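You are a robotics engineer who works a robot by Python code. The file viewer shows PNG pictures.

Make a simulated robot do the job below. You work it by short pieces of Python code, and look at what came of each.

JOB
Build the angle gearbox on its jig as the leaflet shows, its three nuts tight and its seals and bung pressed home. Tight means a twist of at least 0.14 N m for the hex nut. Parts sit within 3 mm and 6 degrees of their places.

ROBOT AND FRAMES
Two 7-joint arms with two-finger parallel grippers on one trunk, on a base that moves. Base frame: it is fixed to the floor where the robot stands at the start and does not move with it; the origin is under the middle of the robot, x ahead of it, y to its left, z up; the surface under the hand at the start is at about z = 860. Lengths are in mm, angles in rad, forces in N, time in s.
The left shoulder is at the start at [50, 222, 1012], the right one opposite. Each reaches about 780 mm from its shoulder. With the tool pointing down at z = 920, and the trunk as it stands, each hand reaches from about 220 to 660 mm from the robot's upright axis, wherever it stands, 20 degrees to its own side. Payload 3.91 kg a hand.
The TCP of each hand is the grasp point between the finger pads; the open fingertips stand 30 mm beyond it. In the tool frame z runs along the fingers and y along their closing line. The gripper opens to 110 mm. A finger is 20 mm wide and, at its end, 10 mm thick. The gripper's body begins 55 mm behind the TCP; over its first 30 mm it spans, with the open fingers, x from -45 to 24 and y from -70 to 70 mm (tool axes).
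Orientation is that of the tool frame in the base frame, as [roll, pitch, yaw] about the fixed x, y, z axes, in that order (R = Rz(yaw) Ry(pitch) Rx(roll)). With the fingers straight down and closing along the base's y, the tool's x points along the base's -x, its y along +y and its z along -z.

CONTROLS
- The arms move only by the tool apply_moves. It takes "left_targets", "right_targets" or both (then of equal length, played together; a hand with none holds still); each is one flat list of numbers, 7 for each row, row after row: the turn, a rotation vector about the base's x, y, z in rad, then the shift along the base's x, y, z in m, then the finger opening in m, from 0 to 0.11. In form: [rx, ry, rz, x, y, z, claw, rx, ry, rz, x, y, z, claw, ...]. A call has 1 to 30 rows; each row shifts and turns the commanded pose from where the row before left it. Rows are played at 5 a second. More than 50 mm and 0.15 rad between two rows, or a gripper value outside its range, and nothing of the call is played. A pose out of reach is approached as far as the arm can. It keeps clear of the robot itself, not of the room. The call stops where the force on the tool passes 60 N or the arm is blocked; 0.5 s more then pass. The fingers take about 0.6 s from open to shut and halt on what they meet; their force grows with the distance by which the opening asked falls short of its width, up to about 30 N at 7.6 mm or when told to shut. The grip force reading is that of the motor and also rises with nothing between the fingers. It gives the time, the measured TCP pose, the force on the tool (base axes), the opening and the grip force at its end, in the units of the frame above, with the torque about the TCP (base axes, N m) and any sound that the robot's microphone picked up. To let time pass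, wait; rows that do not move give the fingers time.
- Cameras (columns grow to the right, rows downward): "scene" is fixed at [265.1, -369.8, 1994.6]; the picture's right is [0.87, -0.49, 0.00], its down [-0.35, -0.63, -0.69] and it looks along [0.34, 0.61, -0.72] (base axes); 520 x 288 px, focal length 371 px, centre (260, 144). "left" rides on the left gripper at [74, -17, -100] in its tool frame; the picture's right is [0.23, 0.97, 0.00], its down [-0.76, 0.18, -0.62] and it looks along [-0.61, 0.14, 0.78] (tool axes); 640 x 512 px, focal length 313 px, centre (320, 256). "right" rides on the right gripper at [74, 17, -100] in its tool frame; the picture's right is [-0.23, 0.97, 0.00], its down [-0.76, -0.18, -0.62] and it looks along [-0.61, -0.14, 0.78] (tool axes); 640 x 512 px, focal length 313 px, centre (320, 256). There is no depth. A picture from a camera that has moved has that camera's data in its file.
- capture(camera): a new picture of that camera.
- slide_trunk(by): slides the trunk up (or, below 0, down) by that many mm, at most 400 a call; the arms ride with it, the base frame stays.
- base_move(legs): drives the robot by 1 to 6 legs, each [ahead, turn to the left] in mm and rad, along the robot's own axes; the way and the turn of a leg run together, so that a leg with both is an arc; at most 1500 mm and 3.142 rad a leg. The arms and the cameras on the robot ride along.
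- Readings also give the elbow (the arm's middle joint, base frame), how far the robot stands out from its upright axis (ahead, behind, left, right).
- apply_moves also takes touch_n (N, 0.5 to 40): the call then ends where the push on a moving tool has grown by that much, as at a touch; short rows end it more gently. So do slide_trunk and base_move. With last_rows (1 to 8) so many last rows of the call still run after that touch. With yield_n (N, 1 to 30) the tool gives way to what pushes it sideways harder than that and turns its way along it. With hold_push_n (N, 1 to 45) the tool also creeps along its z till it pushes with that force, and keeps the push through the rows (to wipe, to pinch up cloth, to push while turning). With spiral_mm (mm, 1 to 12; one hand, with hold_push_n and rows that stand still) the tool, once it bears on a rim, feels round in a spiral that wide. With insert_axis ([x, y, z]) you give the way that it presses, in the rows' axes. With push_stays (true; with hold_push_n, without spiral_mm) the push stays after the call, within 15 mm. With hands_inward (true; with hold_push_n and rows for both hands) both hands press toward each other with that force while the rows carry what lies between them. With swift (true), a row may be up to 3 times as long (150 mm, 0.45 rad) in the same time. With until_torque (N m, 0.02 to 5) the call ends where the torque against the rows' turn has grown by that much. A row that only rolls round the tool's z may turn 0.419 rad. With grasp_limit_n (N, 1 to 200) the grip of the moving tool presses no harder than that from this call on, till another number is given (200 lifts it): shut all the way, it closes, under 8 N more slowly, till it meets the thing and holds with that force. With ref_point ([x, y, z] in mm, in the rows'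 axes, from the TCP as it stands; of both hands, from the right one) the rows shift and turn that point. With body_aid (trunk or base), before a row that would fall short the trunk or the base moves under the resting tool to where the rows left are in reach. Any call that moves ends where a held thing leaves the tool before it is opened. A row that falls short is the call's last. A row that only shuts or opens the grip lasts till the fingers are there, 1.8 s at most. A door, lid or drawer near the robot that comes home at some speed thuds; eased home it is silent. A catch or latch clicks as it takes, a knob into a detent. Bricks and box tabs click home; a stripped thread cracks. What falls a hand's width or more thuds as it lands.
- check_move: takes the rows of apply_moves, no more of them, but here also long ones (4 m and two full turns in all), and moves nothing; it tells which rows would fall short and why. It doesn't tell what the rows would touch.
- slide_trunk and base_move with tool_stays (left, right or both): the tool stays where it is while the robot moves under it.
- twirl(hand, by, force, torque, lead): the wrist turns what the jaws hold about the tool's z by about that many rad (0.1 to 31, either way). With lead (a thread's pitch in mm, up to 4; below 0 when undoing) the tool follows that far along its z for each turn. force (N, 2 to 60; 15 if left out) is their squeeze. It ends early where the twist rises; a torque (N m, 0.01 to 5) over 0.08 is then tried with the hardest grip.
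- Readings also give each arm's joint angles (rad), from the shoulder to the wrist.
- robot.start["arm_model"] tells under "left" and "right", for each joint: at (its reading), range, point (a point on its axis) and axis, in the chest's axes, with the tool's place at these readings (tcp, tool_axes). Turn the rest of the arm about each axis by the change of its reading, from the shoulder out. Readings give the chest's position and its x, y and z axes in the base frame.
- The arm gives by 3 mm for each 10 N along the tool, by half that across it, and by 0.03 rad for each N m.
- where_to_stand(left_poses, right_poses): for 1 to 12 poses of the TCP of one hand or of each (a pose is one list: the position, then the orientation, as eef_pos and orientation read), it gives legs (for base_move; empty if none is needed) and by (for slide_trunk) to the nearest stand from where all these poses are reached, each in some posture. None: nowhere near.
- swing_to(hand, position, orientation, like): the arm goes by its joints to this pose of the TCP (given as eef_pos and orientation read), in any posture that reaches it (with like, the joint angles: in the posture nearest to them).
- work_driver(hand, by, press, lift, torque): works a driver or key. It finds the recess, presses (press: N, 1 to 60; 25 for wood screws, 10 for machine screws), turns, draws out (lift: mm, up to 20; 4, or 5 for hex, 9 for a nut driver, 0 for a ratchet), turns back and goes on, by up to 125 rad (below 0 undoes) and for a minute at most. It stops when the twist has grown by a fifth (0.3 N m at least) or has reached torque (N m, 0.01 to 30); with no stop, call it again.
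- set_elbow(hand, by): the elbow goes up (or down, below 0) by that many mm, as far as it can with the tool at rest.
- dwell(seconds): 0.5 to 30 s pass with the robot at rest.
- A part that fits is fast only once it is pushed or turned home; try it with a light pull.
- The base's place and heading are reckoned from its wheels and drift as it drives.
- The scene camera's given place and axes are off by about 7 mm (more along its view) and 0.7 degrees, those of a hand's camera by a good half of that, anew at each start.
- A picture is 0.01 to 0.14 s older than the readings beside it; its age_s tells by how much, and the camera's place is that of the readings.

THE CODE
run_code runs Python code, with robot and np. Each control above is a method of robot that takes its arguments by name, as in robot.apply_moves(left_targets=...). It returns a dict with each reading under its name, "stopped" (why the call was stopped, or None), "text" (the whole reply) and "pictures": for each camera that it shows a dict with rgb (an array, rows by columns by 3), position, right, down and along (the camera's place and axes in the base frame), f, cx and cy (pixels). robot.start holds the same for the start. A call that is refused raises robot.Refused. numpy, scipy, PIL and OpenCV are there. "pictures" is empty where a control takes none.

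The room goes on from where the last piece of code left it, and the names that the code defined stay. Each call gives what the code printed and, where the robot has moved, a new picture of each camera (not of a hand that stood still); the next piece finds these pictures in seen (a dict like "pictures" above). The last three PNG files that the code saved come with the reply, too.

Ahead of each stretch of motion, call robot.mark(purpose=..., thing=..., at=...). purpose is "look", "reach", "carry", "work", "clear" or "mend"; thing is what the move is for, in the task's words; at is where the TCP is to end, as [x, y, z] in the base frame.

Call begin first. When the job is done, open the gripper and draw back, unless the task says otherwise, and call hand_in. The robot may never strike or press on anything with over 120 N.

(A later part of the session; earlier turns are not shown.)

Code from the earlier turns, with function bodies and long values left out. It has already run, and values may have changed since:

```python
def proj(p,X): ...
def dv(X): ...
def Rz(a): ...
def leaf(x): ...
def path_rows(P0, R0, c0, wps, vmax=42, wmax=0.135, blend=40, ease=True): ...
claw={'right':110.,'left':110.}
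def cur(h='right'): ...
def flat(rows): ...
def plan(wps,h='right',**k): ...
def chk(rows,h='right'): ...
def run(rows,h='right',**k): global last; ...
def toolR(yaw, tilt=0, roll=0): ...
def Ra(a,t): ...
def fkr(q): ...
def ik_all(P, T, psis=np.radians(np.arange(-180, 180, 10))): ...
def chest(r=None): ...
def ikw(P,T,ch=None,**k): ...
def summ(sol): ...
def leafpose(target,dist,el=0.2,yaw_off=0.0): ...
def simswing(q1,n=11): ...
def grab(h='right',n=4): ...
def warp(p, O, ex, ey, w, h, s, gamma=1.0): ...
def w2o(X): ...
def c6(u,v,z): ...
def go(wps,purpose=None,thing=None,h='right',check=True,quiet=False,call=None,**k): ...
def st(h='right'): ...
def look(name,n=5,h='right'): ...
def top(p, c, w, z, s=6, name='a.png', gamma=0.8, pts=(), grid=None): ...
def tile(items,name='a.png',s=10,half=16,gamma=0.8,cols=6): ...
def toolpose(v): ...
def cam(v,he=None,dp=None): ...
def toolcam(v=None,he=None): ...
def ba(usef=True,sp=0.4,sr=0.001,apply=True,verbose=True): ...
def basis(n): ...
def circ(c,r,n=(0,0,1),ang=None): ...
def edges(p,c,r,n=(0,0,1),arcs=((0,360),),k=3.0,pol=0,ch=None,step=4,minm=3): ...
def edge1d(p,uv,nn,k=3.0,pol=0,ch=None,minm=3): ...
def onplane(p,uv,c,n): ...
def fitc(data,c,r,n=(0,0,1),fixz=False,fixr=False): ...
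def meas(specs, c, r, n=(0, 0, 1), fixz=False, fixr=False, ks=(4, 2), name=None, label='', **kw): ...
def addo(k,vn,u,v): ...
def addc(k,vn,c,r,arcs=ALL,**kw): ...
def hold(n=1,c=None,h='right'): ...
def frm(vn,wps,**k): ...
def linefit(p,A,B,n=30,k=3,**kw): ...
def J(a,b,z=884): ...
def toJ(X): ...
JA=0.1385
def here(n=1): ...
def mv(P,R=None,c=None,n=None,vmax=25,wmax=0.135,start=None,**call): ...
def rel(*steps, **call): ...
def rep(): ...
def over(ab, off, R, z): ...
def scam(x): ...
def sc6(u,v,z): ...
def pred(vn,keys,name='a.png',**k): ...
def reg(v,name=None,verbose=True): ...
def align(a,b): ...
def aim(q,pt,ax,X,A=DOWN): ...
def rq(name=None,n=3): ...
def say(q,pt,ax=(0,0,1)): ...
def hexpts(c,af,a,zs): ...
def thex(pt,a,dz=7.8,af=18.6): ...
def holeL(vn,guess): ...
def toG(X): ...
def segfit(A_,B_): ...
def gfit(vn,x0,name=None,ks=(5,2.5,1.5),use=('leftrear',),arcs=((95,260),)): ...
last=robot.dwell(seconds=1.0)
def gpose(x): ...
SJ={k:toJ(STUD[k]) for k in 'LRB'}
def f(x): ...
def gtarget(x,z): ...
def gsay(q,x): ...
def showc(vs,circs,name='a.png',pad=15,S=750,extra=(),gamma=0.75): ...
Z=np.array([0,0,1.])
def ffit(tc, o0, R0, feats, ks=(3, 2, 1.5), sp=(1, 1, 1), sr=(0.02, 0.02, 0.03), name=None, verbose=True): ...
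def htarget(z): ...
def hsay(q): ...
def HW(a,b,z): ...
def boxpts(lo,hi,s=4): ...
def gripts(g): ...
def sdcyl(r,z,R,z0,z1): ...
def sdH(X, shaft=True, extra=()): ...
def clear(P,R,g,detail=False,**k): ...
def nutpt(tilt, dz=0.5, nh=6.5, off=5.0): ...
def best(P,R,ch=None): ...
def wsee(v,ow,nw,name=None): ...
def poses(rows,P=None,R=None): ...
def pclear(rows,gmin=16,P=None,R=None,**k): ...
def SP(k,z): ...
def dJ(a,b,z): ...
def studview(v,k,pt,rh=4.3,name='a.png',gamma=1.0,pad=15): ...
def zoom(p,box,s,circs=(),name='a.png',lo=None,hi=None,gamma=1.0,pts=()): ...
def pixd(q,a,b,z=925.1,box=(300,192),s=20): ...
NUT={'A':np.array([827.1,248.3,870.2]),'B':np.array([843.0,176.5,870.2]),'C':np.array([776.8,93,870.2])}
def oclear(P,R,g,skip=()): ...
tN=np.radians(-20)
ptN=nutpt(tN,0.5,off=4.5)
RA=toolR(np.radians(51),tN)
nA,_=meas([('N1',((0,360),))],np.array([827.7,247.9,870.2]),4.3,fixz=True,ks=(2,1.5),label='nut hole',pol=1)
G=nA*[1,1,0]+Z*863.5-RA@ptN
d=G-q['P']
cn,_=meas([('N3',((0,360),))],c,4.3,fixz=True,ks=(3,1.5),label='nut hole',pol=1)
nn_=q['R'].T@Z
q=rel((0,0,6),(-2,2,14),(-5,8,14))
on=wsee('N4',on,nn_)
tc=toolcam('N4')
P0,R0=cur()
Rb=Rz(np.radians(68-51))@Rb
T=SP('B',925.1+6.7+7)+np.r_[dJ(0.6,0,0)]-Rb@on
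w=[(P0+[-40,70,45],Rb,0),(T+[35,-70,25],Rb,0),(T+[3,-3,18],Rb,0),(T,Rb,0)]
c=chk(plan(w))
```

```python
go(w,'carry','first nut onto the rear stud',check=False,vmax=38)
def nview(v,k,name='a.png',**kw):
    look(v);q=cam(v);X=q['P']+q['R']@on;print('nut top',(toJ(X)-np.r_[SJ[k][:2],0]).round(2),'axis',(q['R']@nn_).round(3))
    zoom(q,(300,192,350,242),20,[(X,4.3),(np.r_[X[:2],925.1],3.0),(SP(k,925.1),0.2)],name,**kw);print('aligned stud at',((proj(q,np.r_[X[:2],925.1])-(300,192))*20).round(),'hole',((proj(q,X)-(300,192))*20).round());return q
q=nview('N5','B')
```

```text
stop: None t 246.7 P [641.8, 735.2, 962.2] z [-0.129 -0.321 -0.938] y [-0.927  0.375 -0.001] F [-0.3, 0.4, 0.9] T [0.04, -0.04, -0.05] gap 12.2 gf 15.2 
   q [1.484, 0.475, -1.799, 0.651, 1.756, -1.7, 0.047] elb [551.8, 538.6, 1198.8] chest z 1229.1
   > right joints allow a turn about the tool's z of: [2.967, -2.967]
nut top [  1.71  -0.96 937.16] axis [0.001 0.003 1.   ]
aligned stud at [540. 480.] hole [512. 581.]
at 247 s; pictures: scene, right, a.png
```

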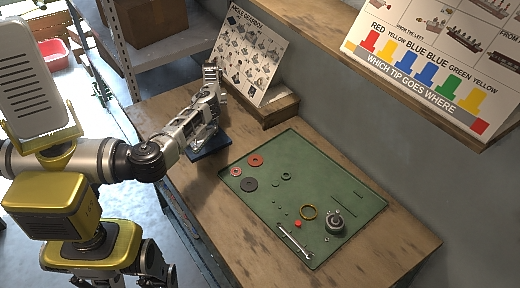

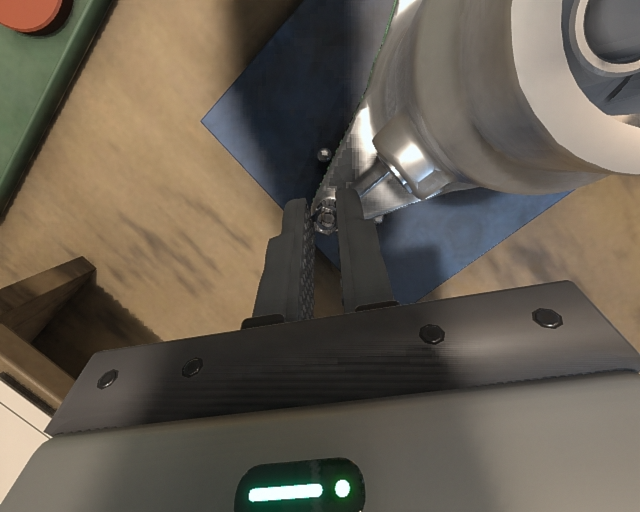

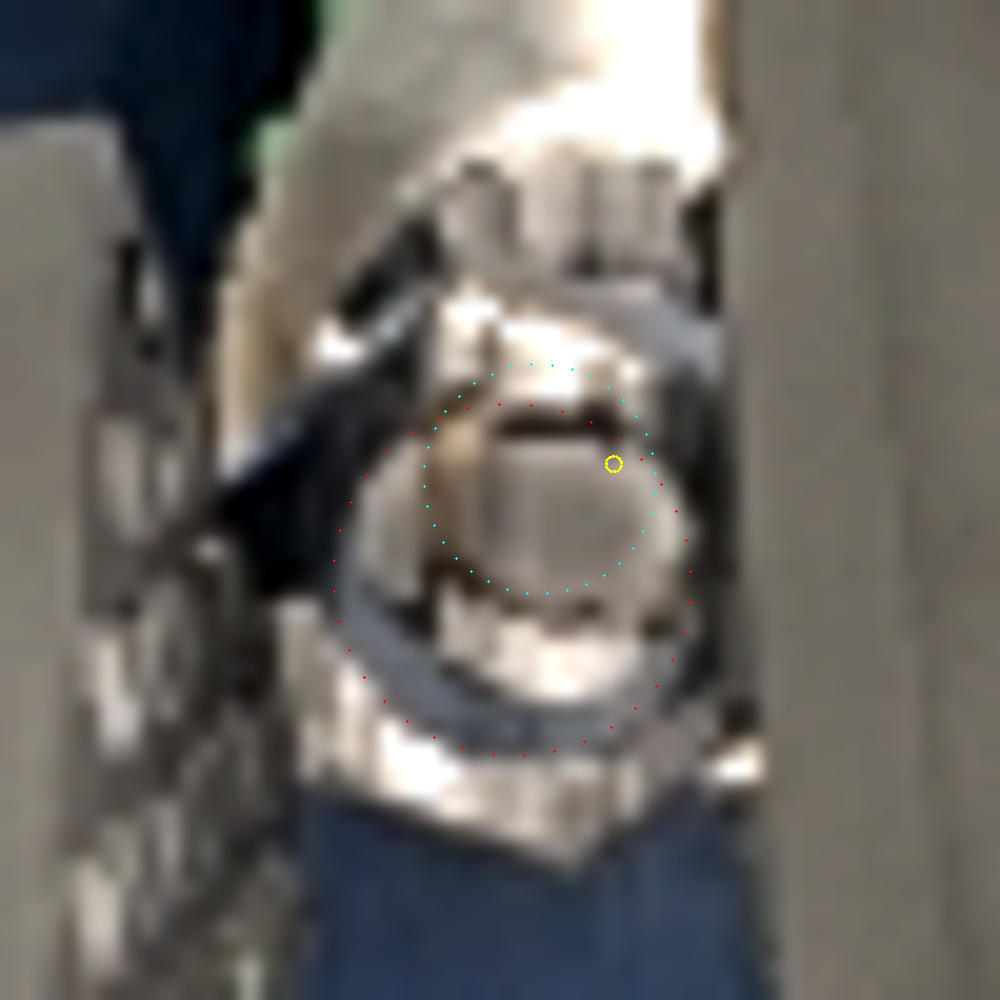

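```python
d=pixd(q,(585,481),(540,480));print(d)
q=rel((d[0],d[1],-2.2),(0,0,-1.6))
q=nview('N6','B')
```

```text
[-0.957  0.661  0.   ]
  now [639.86 736.9  958.34] J [ 92.28   6.83 958.34] z [-0.13  -0.319 -0.939] F [0.1, -0.5, 0.0] T [0.0, 0.01, -0.02] gap 12.2 gf 15.6 None
nut top [  0.39   0.53 933.17] axis [0.001 0.002 1.   ]
aligned stud at [531. 512.] hole [512. 581.]
at 247 s; pictures: scene, right, a.png
```

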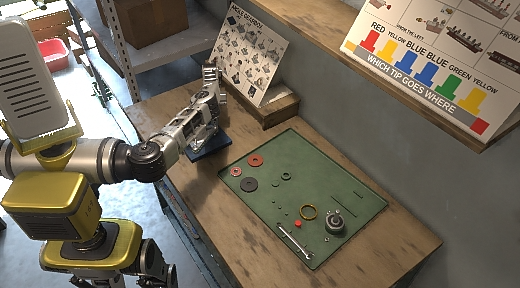

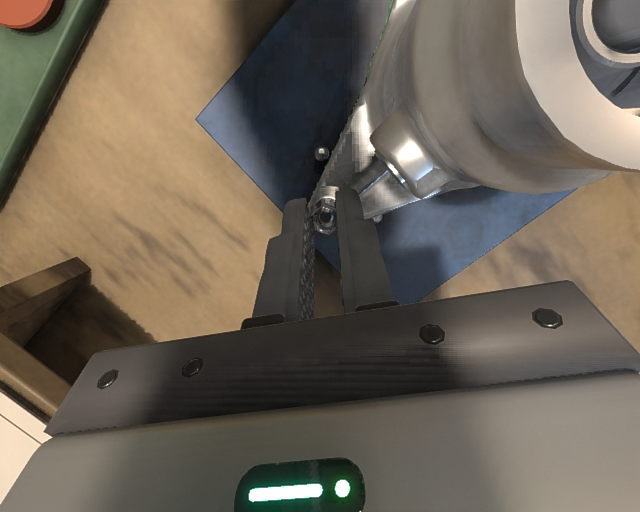

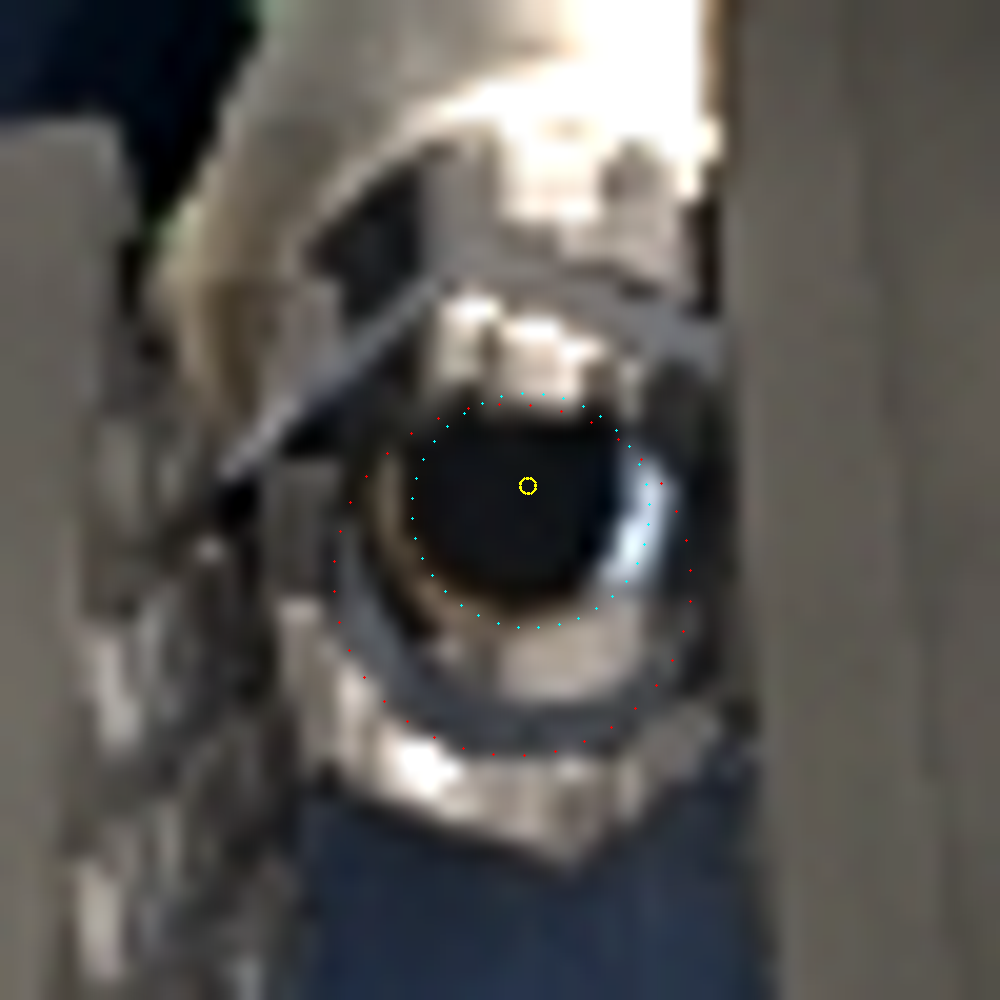

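```python
d=pixd(q,(518,492),(531,512));print(d)
q=rel((d[0]*0.8,d[1]*0.8,-0.8),(0,0,-1),(0,0,-1),(0,0,-1),(0,0,-1),(0,0,-1),(0,0,-1),touch_n=3)
print(last['text'][-600:])
q=nview('N7','B')
```

```text
[-0.012 -0.605  0.   ]
  now [640.32 736.57 952.94] J [ 92.68   6.45 952.94] z [-0.128 -0.32  -0.939] F [0.7, -1.1, -0.4] T [-0.01, -0.03, -0.01] gap 12.2 gf 15.5 None
6.9, 952.4]
right_orientation: [-3.14, -0.352, -1.958]
right_wrist_force: [0.7, -1.1, -0.4]
right_wrist_torque: [-0.01, -0.03, -0.01]
right_finger_gap: 12.2
right_grip_force: 15.5
right_joint angles: [1.463, 0.463, -1.796, 0.63, 1.749, -1.684, 0.042]
right_elbow: [551.8, 538.4, 1195.6]
right joints allow a turn about the tool's z of: [2.967, -2.967]
trunk travel left (down, up): [-474.0, 9.0]
robot x, y, heading: [98.5, 418.8, 1.068]
stands out: [652.0, 293.0, 449.0, 399.0]
chest position: [100.0, 418.3, 1229.1]
chest axes: [[0.4812, 0.8766, 0.0], [-0.8766, 0.4812, 0.0002], [0.0002, 0.0, 1.0]]
nut top [  0.84   0.1  927.78] axis [-0.     0.003  1.   ]
aligned stud at [519. 558.] hole [512. 581.]
at 249 s; pictures: scene, right, a.png
```

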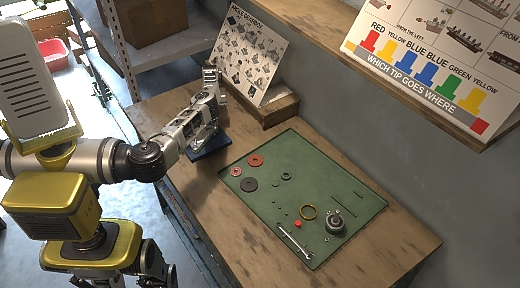

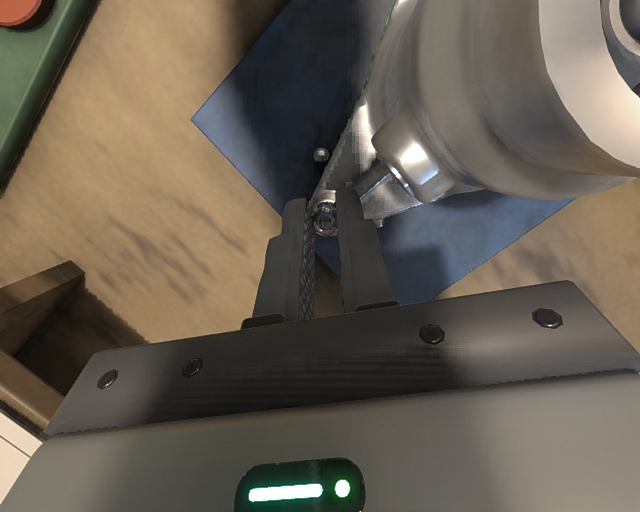

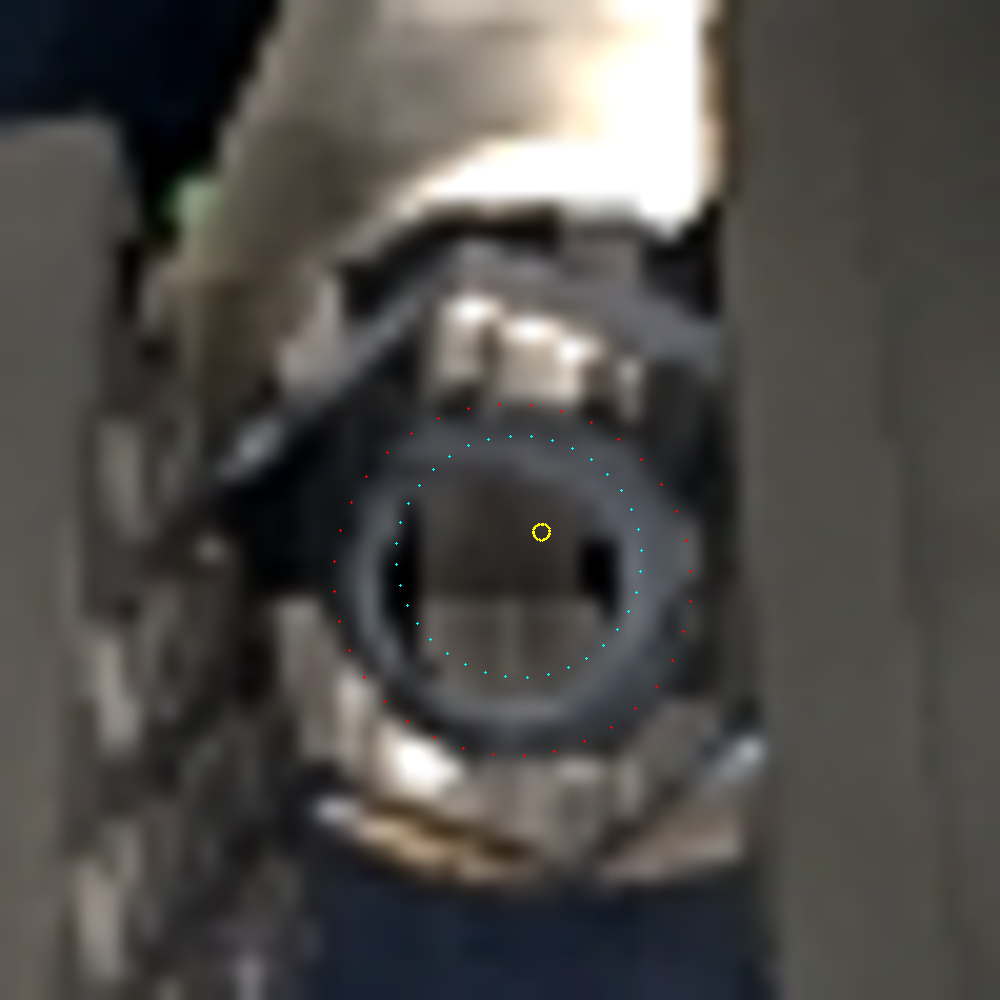

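```python
q=rel(*[(0,0,-1)]*8,touch_n=3)
q=nview('N8','B')
```

```text
now [639.45 736.35 950.57] J [ 91.8    6.35 950.57] z [-0.127 -0.321 -0.939] F [1.6, -2.1, 0.8] T [0.02, -0.13, 0.03] gap 12.2 gf 15.1 stopped in row 3 (right hand): the force on the tool changed by as much as was asked; the commanded pose now lies on the row's line, as far along as the tool got
nut top [  0.01  -0.01 925.41] axis [-0.003  0.003  1.   ]
aligned stud at [513. 579.] hole [512. 581.]
at 250 s; pictures: scene, a.png
```

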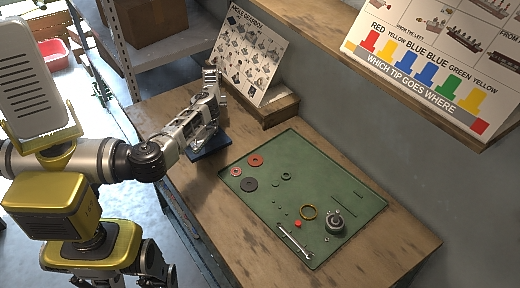

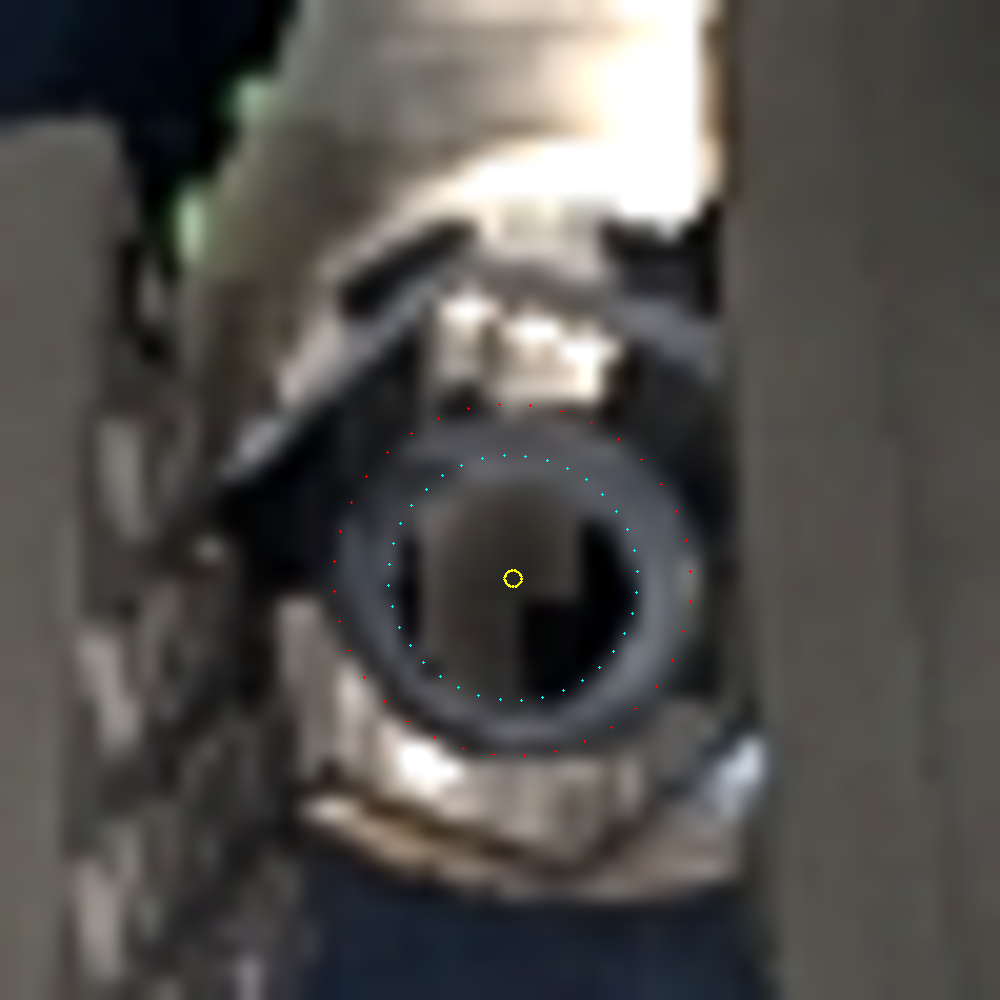

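```python
def Fm(n=4):
    run([[0,0,0,0,0,0,claw['right']/1000]]*n);return np.array(last['right_wrist_force']),np.array(last['right_wrist_torque'])
q=rel((0.2,-0.3,-0.6),(0,0,-0.6),(0,0,-0.6),(0,0,-0.6),touch_n=5)
q=nview('N9','B')
print(last['text'][:700])
```

```text
now [639.45 736.35 950.57] J [ 91.79   6.35 950.57] z [-0.127 -0.321 -0.939] F [2.0, -1.9, 3.9] T [-0.01, -0.02, 0.03] gap 12.2 gf 14.6 None
nut top [ -0.    -0.   925.41] axis [-0.003  0.003  1.   ]
aligned stud at [513. 579.] hole [512. 581.]
clock: 251.1
left_eef_pos: [-47.9, 853.3, 1427.0]
left_orientation: [3.141, -0.002, -2.074]
left_wrist_force: [-0.4, -0.2, -0.4]
left_wrist_torque: [0.01, -0.01, 0.0]
left_finger_gap: 110.1
left_grip_force: 0.1
left_joint angles: [0.04, 2.555, 0.386, 1.356, 2.562, -2.0, 0.208]
left_elbow: [-206.4, 651.4, 1483.9]
right_eef_pos: [640.0, 735.9, 950.7]
right_orientation: [-3.138, -0.352, -1.959]
right_wrist_force: [2.0, -1.9, 3.9]
right_wrist_torque: [-0.01, -0.02, 0.03]
right_finger_gap: 12.2
right_grip_force: 14.6
right_joint angles: [1.459, 0.459, -1.794, 0.623, 1.745, -1.684, 0.038]
right_elbow: [549.7, 541.2, 1193.7]
right joints allow a turn about the tool's z of: [2.967, -2.967]
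trunk tra
at 251 s; pictures: scene, a.png
```

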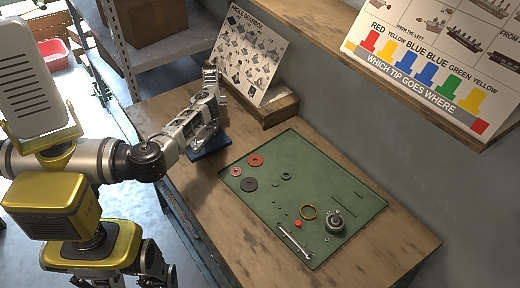

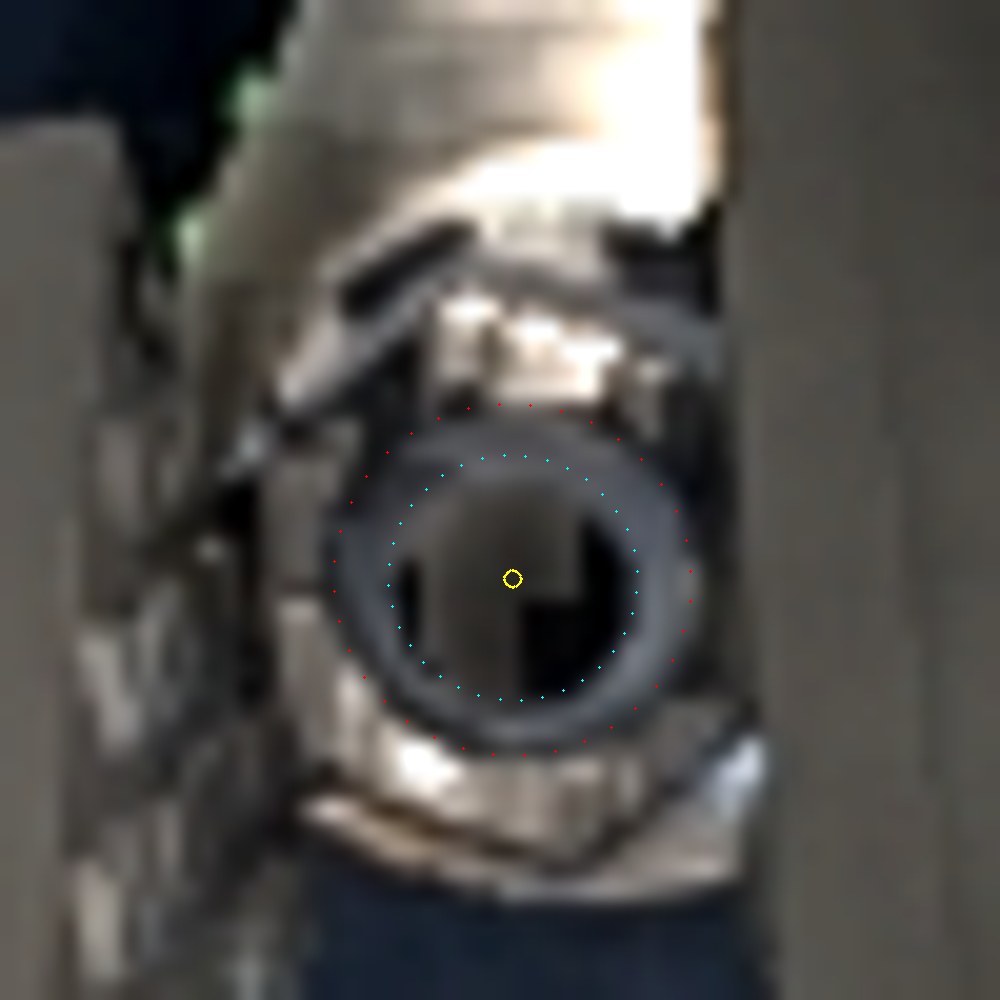

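```python
def turnrows(R,pt,ang,n,dz=0,c=None,shift=(0,0,0),ease=True):
    # rows that turn the tool about the upright through tool point pt
    w=np.ones(n)
    if ease and n>=4: w[0]=0.6;w[-1]=0.5
    w/=w.sum();v=R@pt;rows=[];c=claw['right'] if c is None else c
    for f in w:
        v2=Rz(ang*f)@v;d=v-v2+Z*dz*f+np.array(shift)*f;rows.append([0,0,ang*f,*(d/1000),c/1000]);v=v2
    return rows
def nst(k,pt=None):
    P,R=cur();pt=on if pt is None else pt;X=P+R@pt;F=np.array(last['right_wrist_force']);T=np.array(last['right_wrist_torque'])
    yaw=np.degrees(np.arctan2(-R[0,1],R[1,1])-JA);tz=T[2]+np.cross((P-X)/1000,F)[2]
    print(f"t {last['clock']} out {yaw:.0f} nut",(toJ(X)-np.r_[SJ[k][:2],0]).round(1),'F',F,'T',T,f'tz {tz:.3f} gap',last['right_finger_gap'],'gf',last['right_grip_force'],'j7',last['right_joint angles'][6] if 'right_joint angles' in last else '',last['stopped'] or '',last.get('sound',''))
    return X,F,tz,yaw
print(last.keys())
robot.mark(purpose='work',thing='rear nut',at=[float(x) for x in cur()[0]])
for i in range(2):
    run(turnrows(cur()[1],on,-np.pi/3,10,dz=-0.2),until_torque=0.25);nst('B')
q=nview('N10','B')
```

```text
dict_keys(['stopped', 'text', 'clock', 'left_eef_pos', 'left_orientation', 'left_wrist_force', 'left_wrist_torque', 'left_finger_gap', 'left_grip_force', 'left_joint angles', 'left_elbow', 'right_eef_pos', 'right_orientation', 'right_wrist_force', 'right_wrist_torque', 'right_finger_gap', 'right_grip_force', 'right_joint angles', 'right_elbow', "right joints allow a turn about the tool's z of", 'trunk travel left (down, up)', 'robot x, y, heading', 'stands out', 'chest position', 'chest axes', 'pictures'])
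t 253.4 out 0 nut [ -0.2  -0.1 924.5] F [ 0.3 -1.5  3.2] T [-0.08 -0.01  0.05] tz 0.040 gap 12.3 gf 15.5 j7 0.997  
t 255.8 out -60 nut [  0.6   0.3 925.1] F [1.6 2.1 2.4] T [ 0.06 -0.03  0.02] tz 0.037 gap 12.3 gf 15.4 j7 2.192  
nut top [  0.83   0.1  924.95] axis [-0.001 -0.003  1.   ]
aligned stud at [512. 583.] hole [512. 581.]
at 256 s; pictures: scene, right, a.png
```

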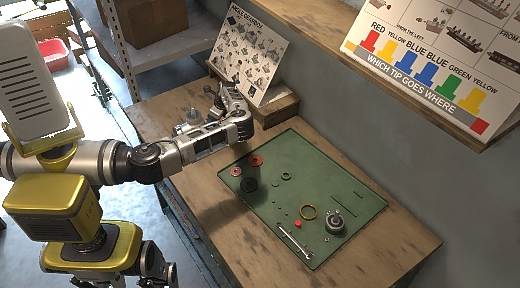

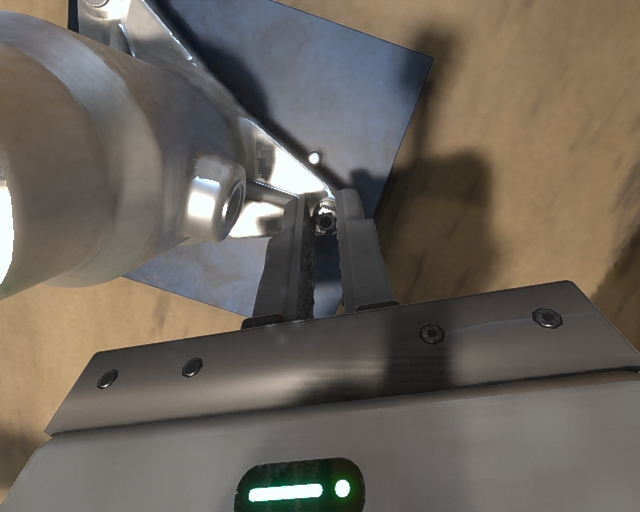

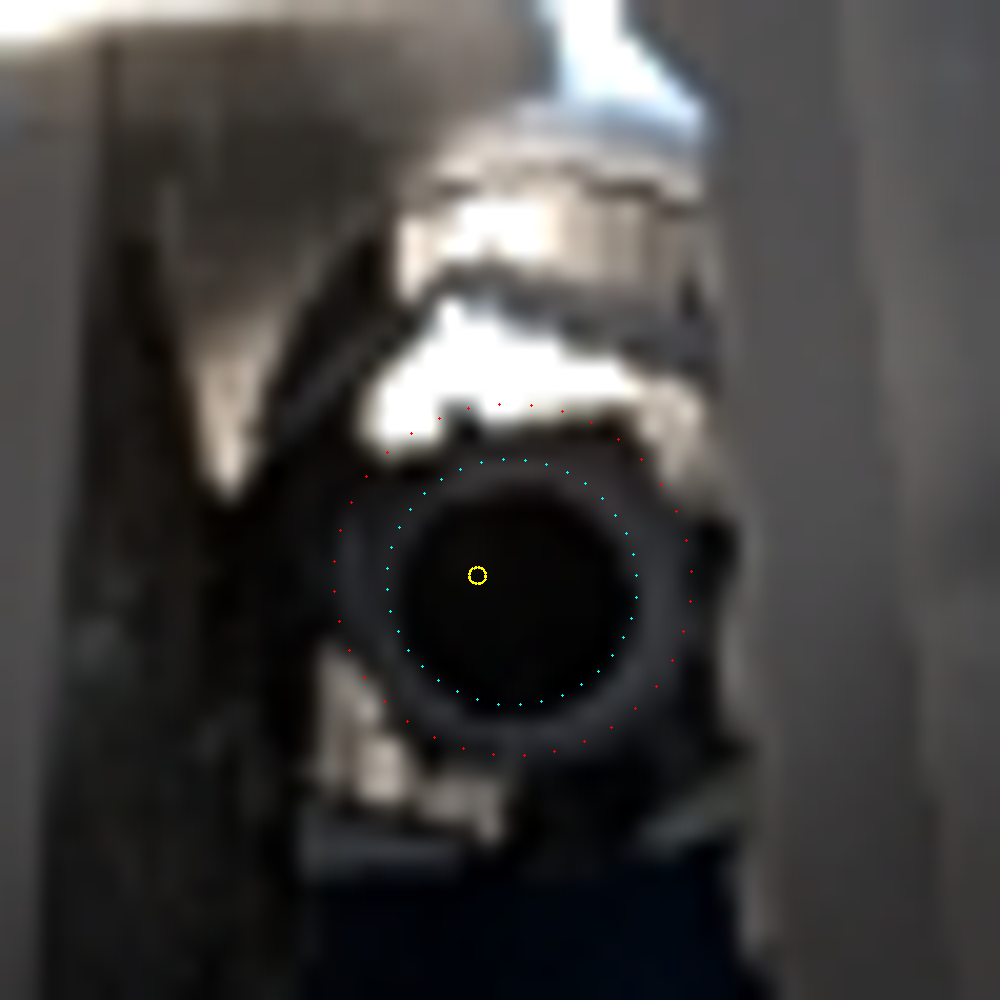

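```python
def back(k,ang,zn,op=20,n=None,cl=7,corr=(0,0)):
    P,R=cur();X=P+R@on;n=n or int(np.ceil(ang/0.149+0.9))
    rows=[[0,0,0,0,0,0,op/1000]]+turnrows(R,on,ang,n,dz=zn,c=op,shift=(corr[0],corr[1],0))+[[0,0,0,0,0,0,cl/1000]]
    run(rows,grasp_limit_n=200);return nst(k)
def fwd(k,ang,dz,tq=0.2,n=None,corr=(0,0)):
    n=n or int(np.ceil(ang/0.149+0.9))
    run(turnrows(cur()[1],on,-ang,n,dz=dz,shift=(corr[0],corr[1],0)),until_torque=tq);return nst(k)
A120=2*np.pi/3
back('B',A120,1.5);look('N11')
fwd('B',A120,-0.42)
back('B',A120,0)
fwd('B',A120,-0.42)
q=nview('N12','B','b.png')
zoom(cam('N11'),(300,192,350,242),20,[],'a.png')
```

```text
t 260.2 out 60 nut [  1.3   0.6 926.2] F [ 2.1 -0.3  0.1] T [-0.01 -0.01  0.  ] tz -0.013 gap 12.2 gf 17.0 j7 0.045  
t 264.0 out -60 nut [ -0.3   0.3 923.7] F [1.  0.2 0.3] T [-0.01 -0.03 -0.02] tz -0.014 gap 12.2 gf 16.6 j7 2.19  
t 268.9 out 60 nut [  1.4  -1.3 924.7] F [0.1 0.3 2.6] T [-0.02  0.01  0.  ] tz 0.000 gap 12.2 gf 17.1 j7 0.042  
t 272.3 out -60 nut [ -1.2   0.3 925.3] F [0.6 0.7 0.3] T [ 0.    0.01 -0.03] tz -0.024 gap 12.2 gf 17.4 j7 2.203  
nut top [ -0.8    0.41 925.38] axis [-0.004 -0.001  1.   ]
aligned stud at [513. 579.] hole [512. 581.]
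at 272 s; pictures: scene, b.png, a.png
```

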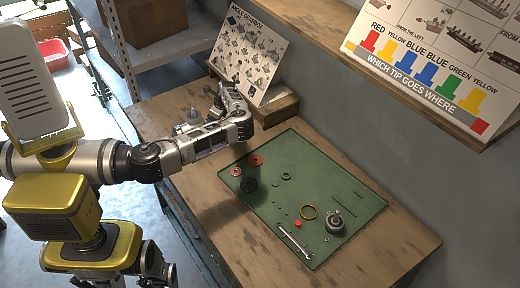

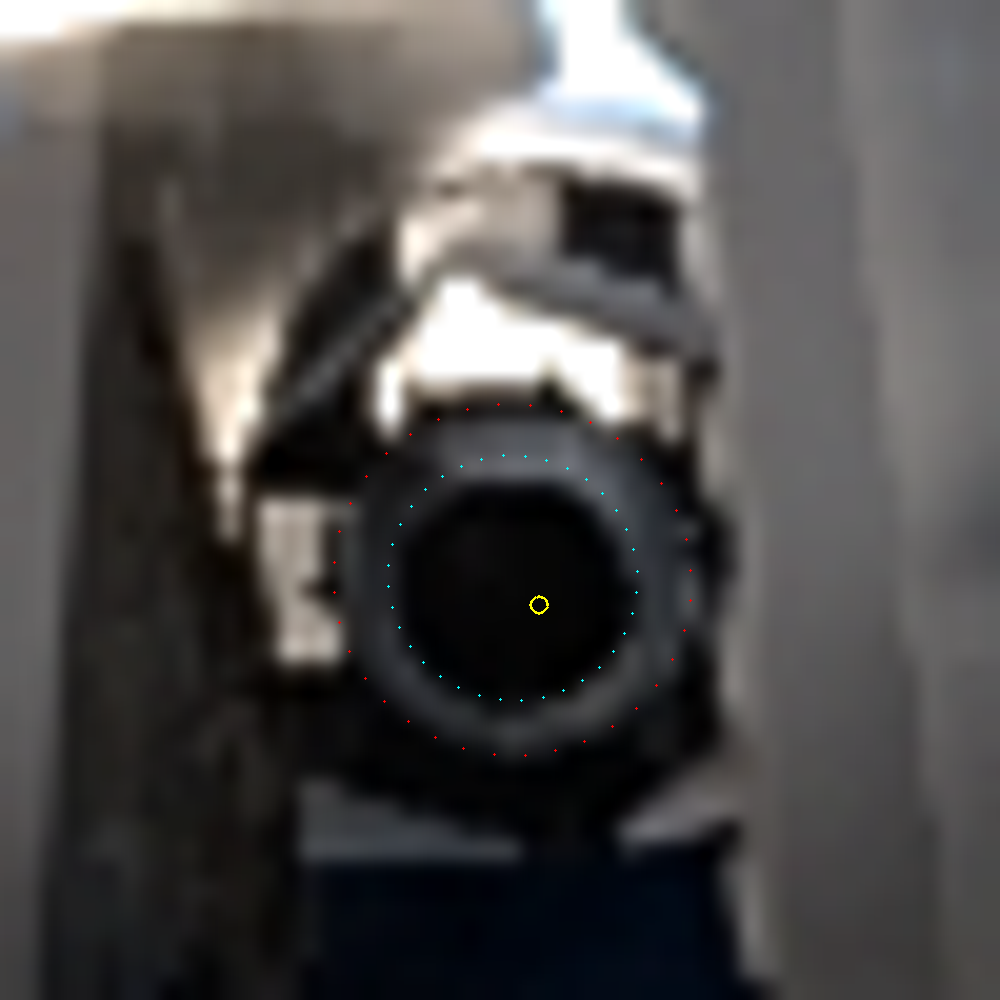

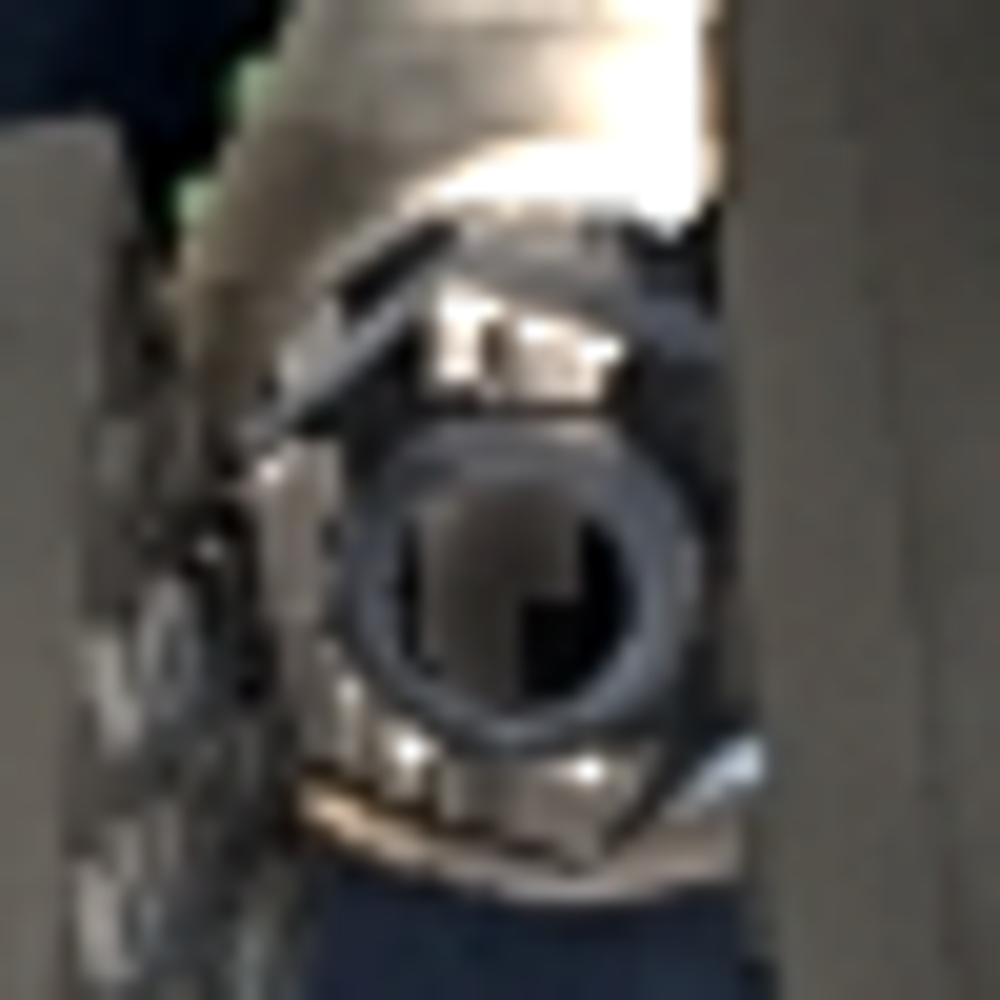

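```python
nstk=3
for i in range(6):
    X,F,tz,y=back('B',A120,0)
    if last['right_finger_gap']>13.2 or np.linalg.norm(F)>12: break
    X,F,tz,y=fwd('B',A120,-0.42);nstk+=1
    if last['stopped'] or np.linalg.norm(F)>12 or tz>0.1: break
print(nstk)
q=nview('N13','B','b.png')
```

```text
t 276.9 out 60 nut [  1.2   0.1 923.6] F [0.6 0.2 0. ] T [ 0.02  0.02 -0.01] tz -0.013 gap 12.2 gf 16.8 j7 0.037  
t 280.4 out -60 nut [  0.7  -1.8 924.2] F [0.4 0.4 0.2] T [-0.03  0.02  0.  ] tz 0.004 gap 12.2 gf 16.9 j7 2.182  
t 285.2 out 60 nut [  0.2   0.  923.8] F [ 0.6  0.9 -0.2] T [-0.01  0.04 -0.02] tz -0.021 gap 12.2 gf 16.9 j7 0.038  
t 288.6 out -60 nut [  0.1   0.4 924.6] F [ 2.5 -0.5 -0.6] T [-0.03 -0.02 -0.03] tz -0.019 gap 12.2 gf 17.1 j7 2.201  
t 293.1 out 60 nut [  0.6  -0.4 926.2] F [0.9 0.6 0.1] T [-0.02 -0.01  0.  ] tz -0.004 gap 12.2 gf 16.9 j7 0.049  
t 296.5 out -60 nut [  0.   -0.5 923.6] F [-0.7 -0.9 -0.5] T [ 0.03  0.01 -0.01] tz -0.017 gap 12.2 gf 16.7 j7 2.196  
t 301.3 out 60 nut [  0.7   0.2 924.6] F [ 0.5 -0.1  0.1] T [0.02 0.   0.  ] tz -0.003 gap 12.4 gf 17.0 j7 0.037  
t 304.7 out -60 nut [  0.   -0.9 925.3] F [ 1.1 -0.5  1. ] T [-0.03 -0.05  0.03] tz 0.034 gap 12.4 gf 17.4 j7 2.197  
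t 309.5 out 60 nut [  0.2   0.3 925. ] F [-0.1  0.4 -0.8] T [-0.02 -0.03  0.  ] tz 0.002 gap 12.4 gf 17.5 j7 0.038  
t 313.0 out -60 nut [ -0.4   0.1 924.1] F [ 0.1 -1.6 -0.5] T [-0.01  0.02  0.01] tz 0.004 gap 12.4 gf 17.2 j7 2.197  
t 317.3 out 60 nut [  0.3   0.5 925.3] F [-0.4 -1.1  1.2] T [-0.04  0.   -0.05] tz -0.050 gap 12.2 gf 17.2 j7 0.042  
t 320.6 out -60 nut [ -0.1   0.1 923.6] F [ 3.2 -1.4  0.4] T [-0.06 -0.09  0.02] tz 0.031 gap 12.2 gf 17.3 j7 2.204  
9
nut top [  0.32  -0.18 923.94] axis [-0.002 -0.005  1.   ]
aligned stud at [509. 592.] hole [512. 581.]
at 321 s; pictures: scene, b.png
```

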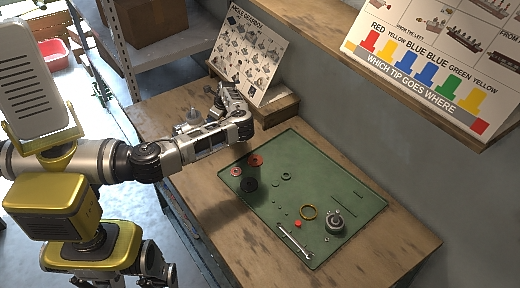

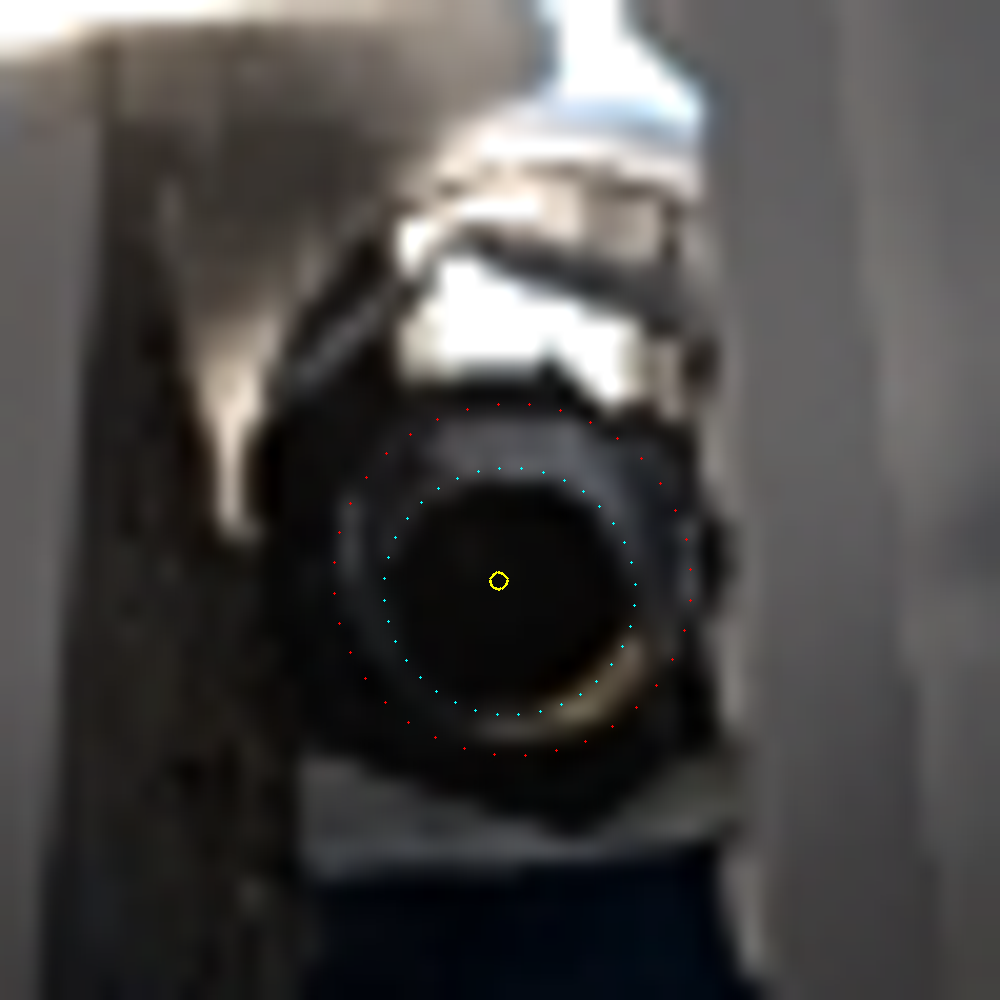

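```python
X,F,tz,y=back('B',A120,-2.9,cl=3)
q=nview('N14','B','a.png')
X,F,tz,y=fwd('B',A120,-0.42);nstk+=1
q=nview('N15','B','b.png')
```

```text
t 324.9 out 60 nut [  1.7   0.7 921.7] F [ 2.2 -1.4 -0.6] T [ 0.02 -0.05  0.02] tz 0.003 gap 12.2 gf 28.9 j7 0.031  
nut top [  1.07   0.59 922.19] axis [-0.001  0.002  1.   ]
aligned stud at [505. 609.] hole [512. 581.]
t 328.3 out -60 nut [  2.6  -0.2 920.4] F [ 1.2 -2.9  0.3] T [-0.09 -0.13  0.03] tz 0.024 gap 12.2 gf 29.0 j7 2.201  
nut top [  1.32  -0.12 920.79] axis [-0.     0.003  1.   ]
aligned stud at [501. 623.] hole [512. 581.]
at 328 s; pictures: scene, a.png, b.png
```

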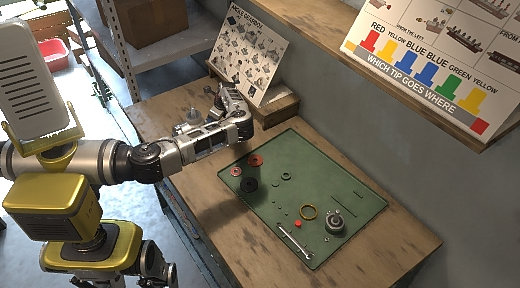

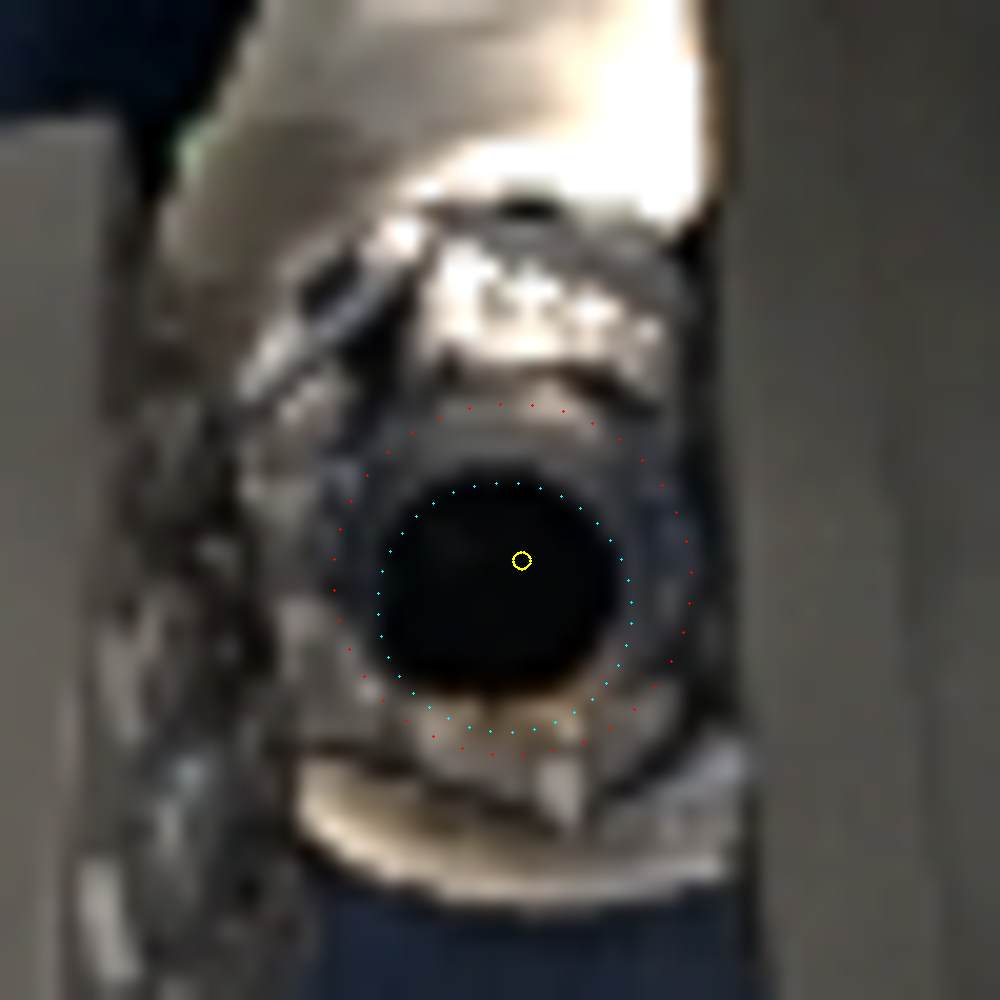

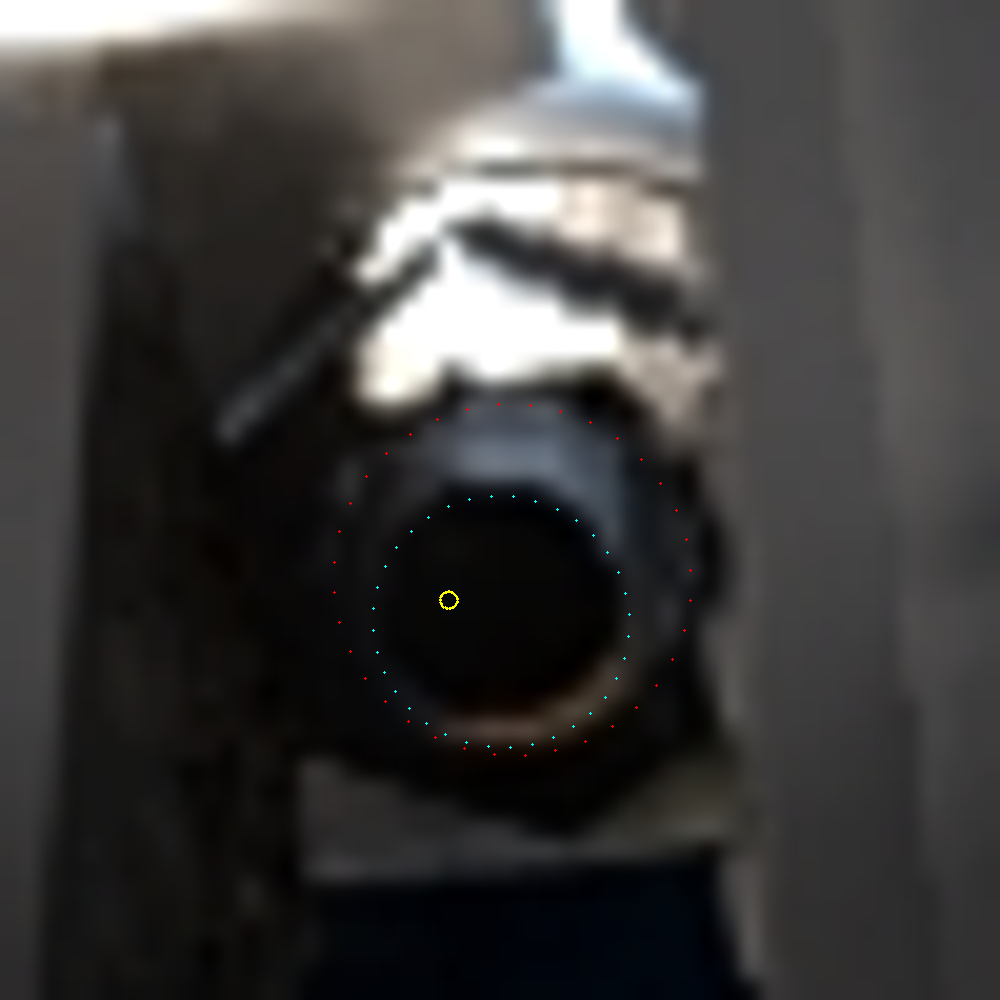

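```python
for i in range(5):
    X,F,tz,y=back('B',A120,0.0,cl=6,corr=dJ(-0.4,0,0)[:2] if i==0 else (0,0))
    if last['right_finger_gap']>13.2 or np.linalg.norm(F)>12: break
    X,F,tz,y=fwd('B',A120,-0.3,tq=0.13,n=18);nstk+=1
    if last['stopped'] or np.linalg.norm(F)>12 or tz>0.1: break
print(nstk);print(last['text'][:300])
q=nview('N16','B','b.png')
```

```text
t 332.7 out 60 nut [  1.2   0.6 922.2] F [ 2.  -0.9  0. ] T [ 0.05  0.03 -0.01] tz -0.024 gap 12.3 gf 23.3 j7 0.037  
t 336.9 out -60 nut [ -0.7  -0.  920.8] F [ 3.  -1.1  0. ] T [ 0.   -0.17 -0.01] tz 0.001 gap 12.1 gf 22.8 j7 2.189  
t 341.3 out 60 nut [  0.2  -0.  920.7] F [ 1.7 -0.8  0.4] T [-0.05 -0.03  0.02] tz 0.008 gap 12.2 gf 23.2 j7 0.038  
t 346.9 out -60 nut [ -0.1   1.4 921.4] F [-0.5  0.9  0.4] T [ 0.02 -0.09  0.05] tz 0.051 gap 12.3 gf 23.3 j7 2.182 stopped in row 18 (right hand): the torque grew by the amount asked; the commanded pose is now the measured one 
12
clock: 346.9
left_eef_pos: [-49.0, 853.5, 1425.7]
left_orientation: [3.141, -0.002, -2.074]
left_wrist_force: [-0.3, 0.3, -0.5]
left_wrist_torque: [0.01, 0.0, -0.01]
left_finger_gap: 110.1
left_grip_force: 0.1
left_joint angles: [0.033, 2.56, 0.391, 1.337, 2.562, -2.012, 0.202]
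left_elbow: [-202.0, 
nut top [ -0.02   0.83 921.55] axis [ 0.001 -0.007  1.   ]
aligned stud at [504. 614.] hole [512. 581.]
at 347 s; pictures: scene, b.png
```

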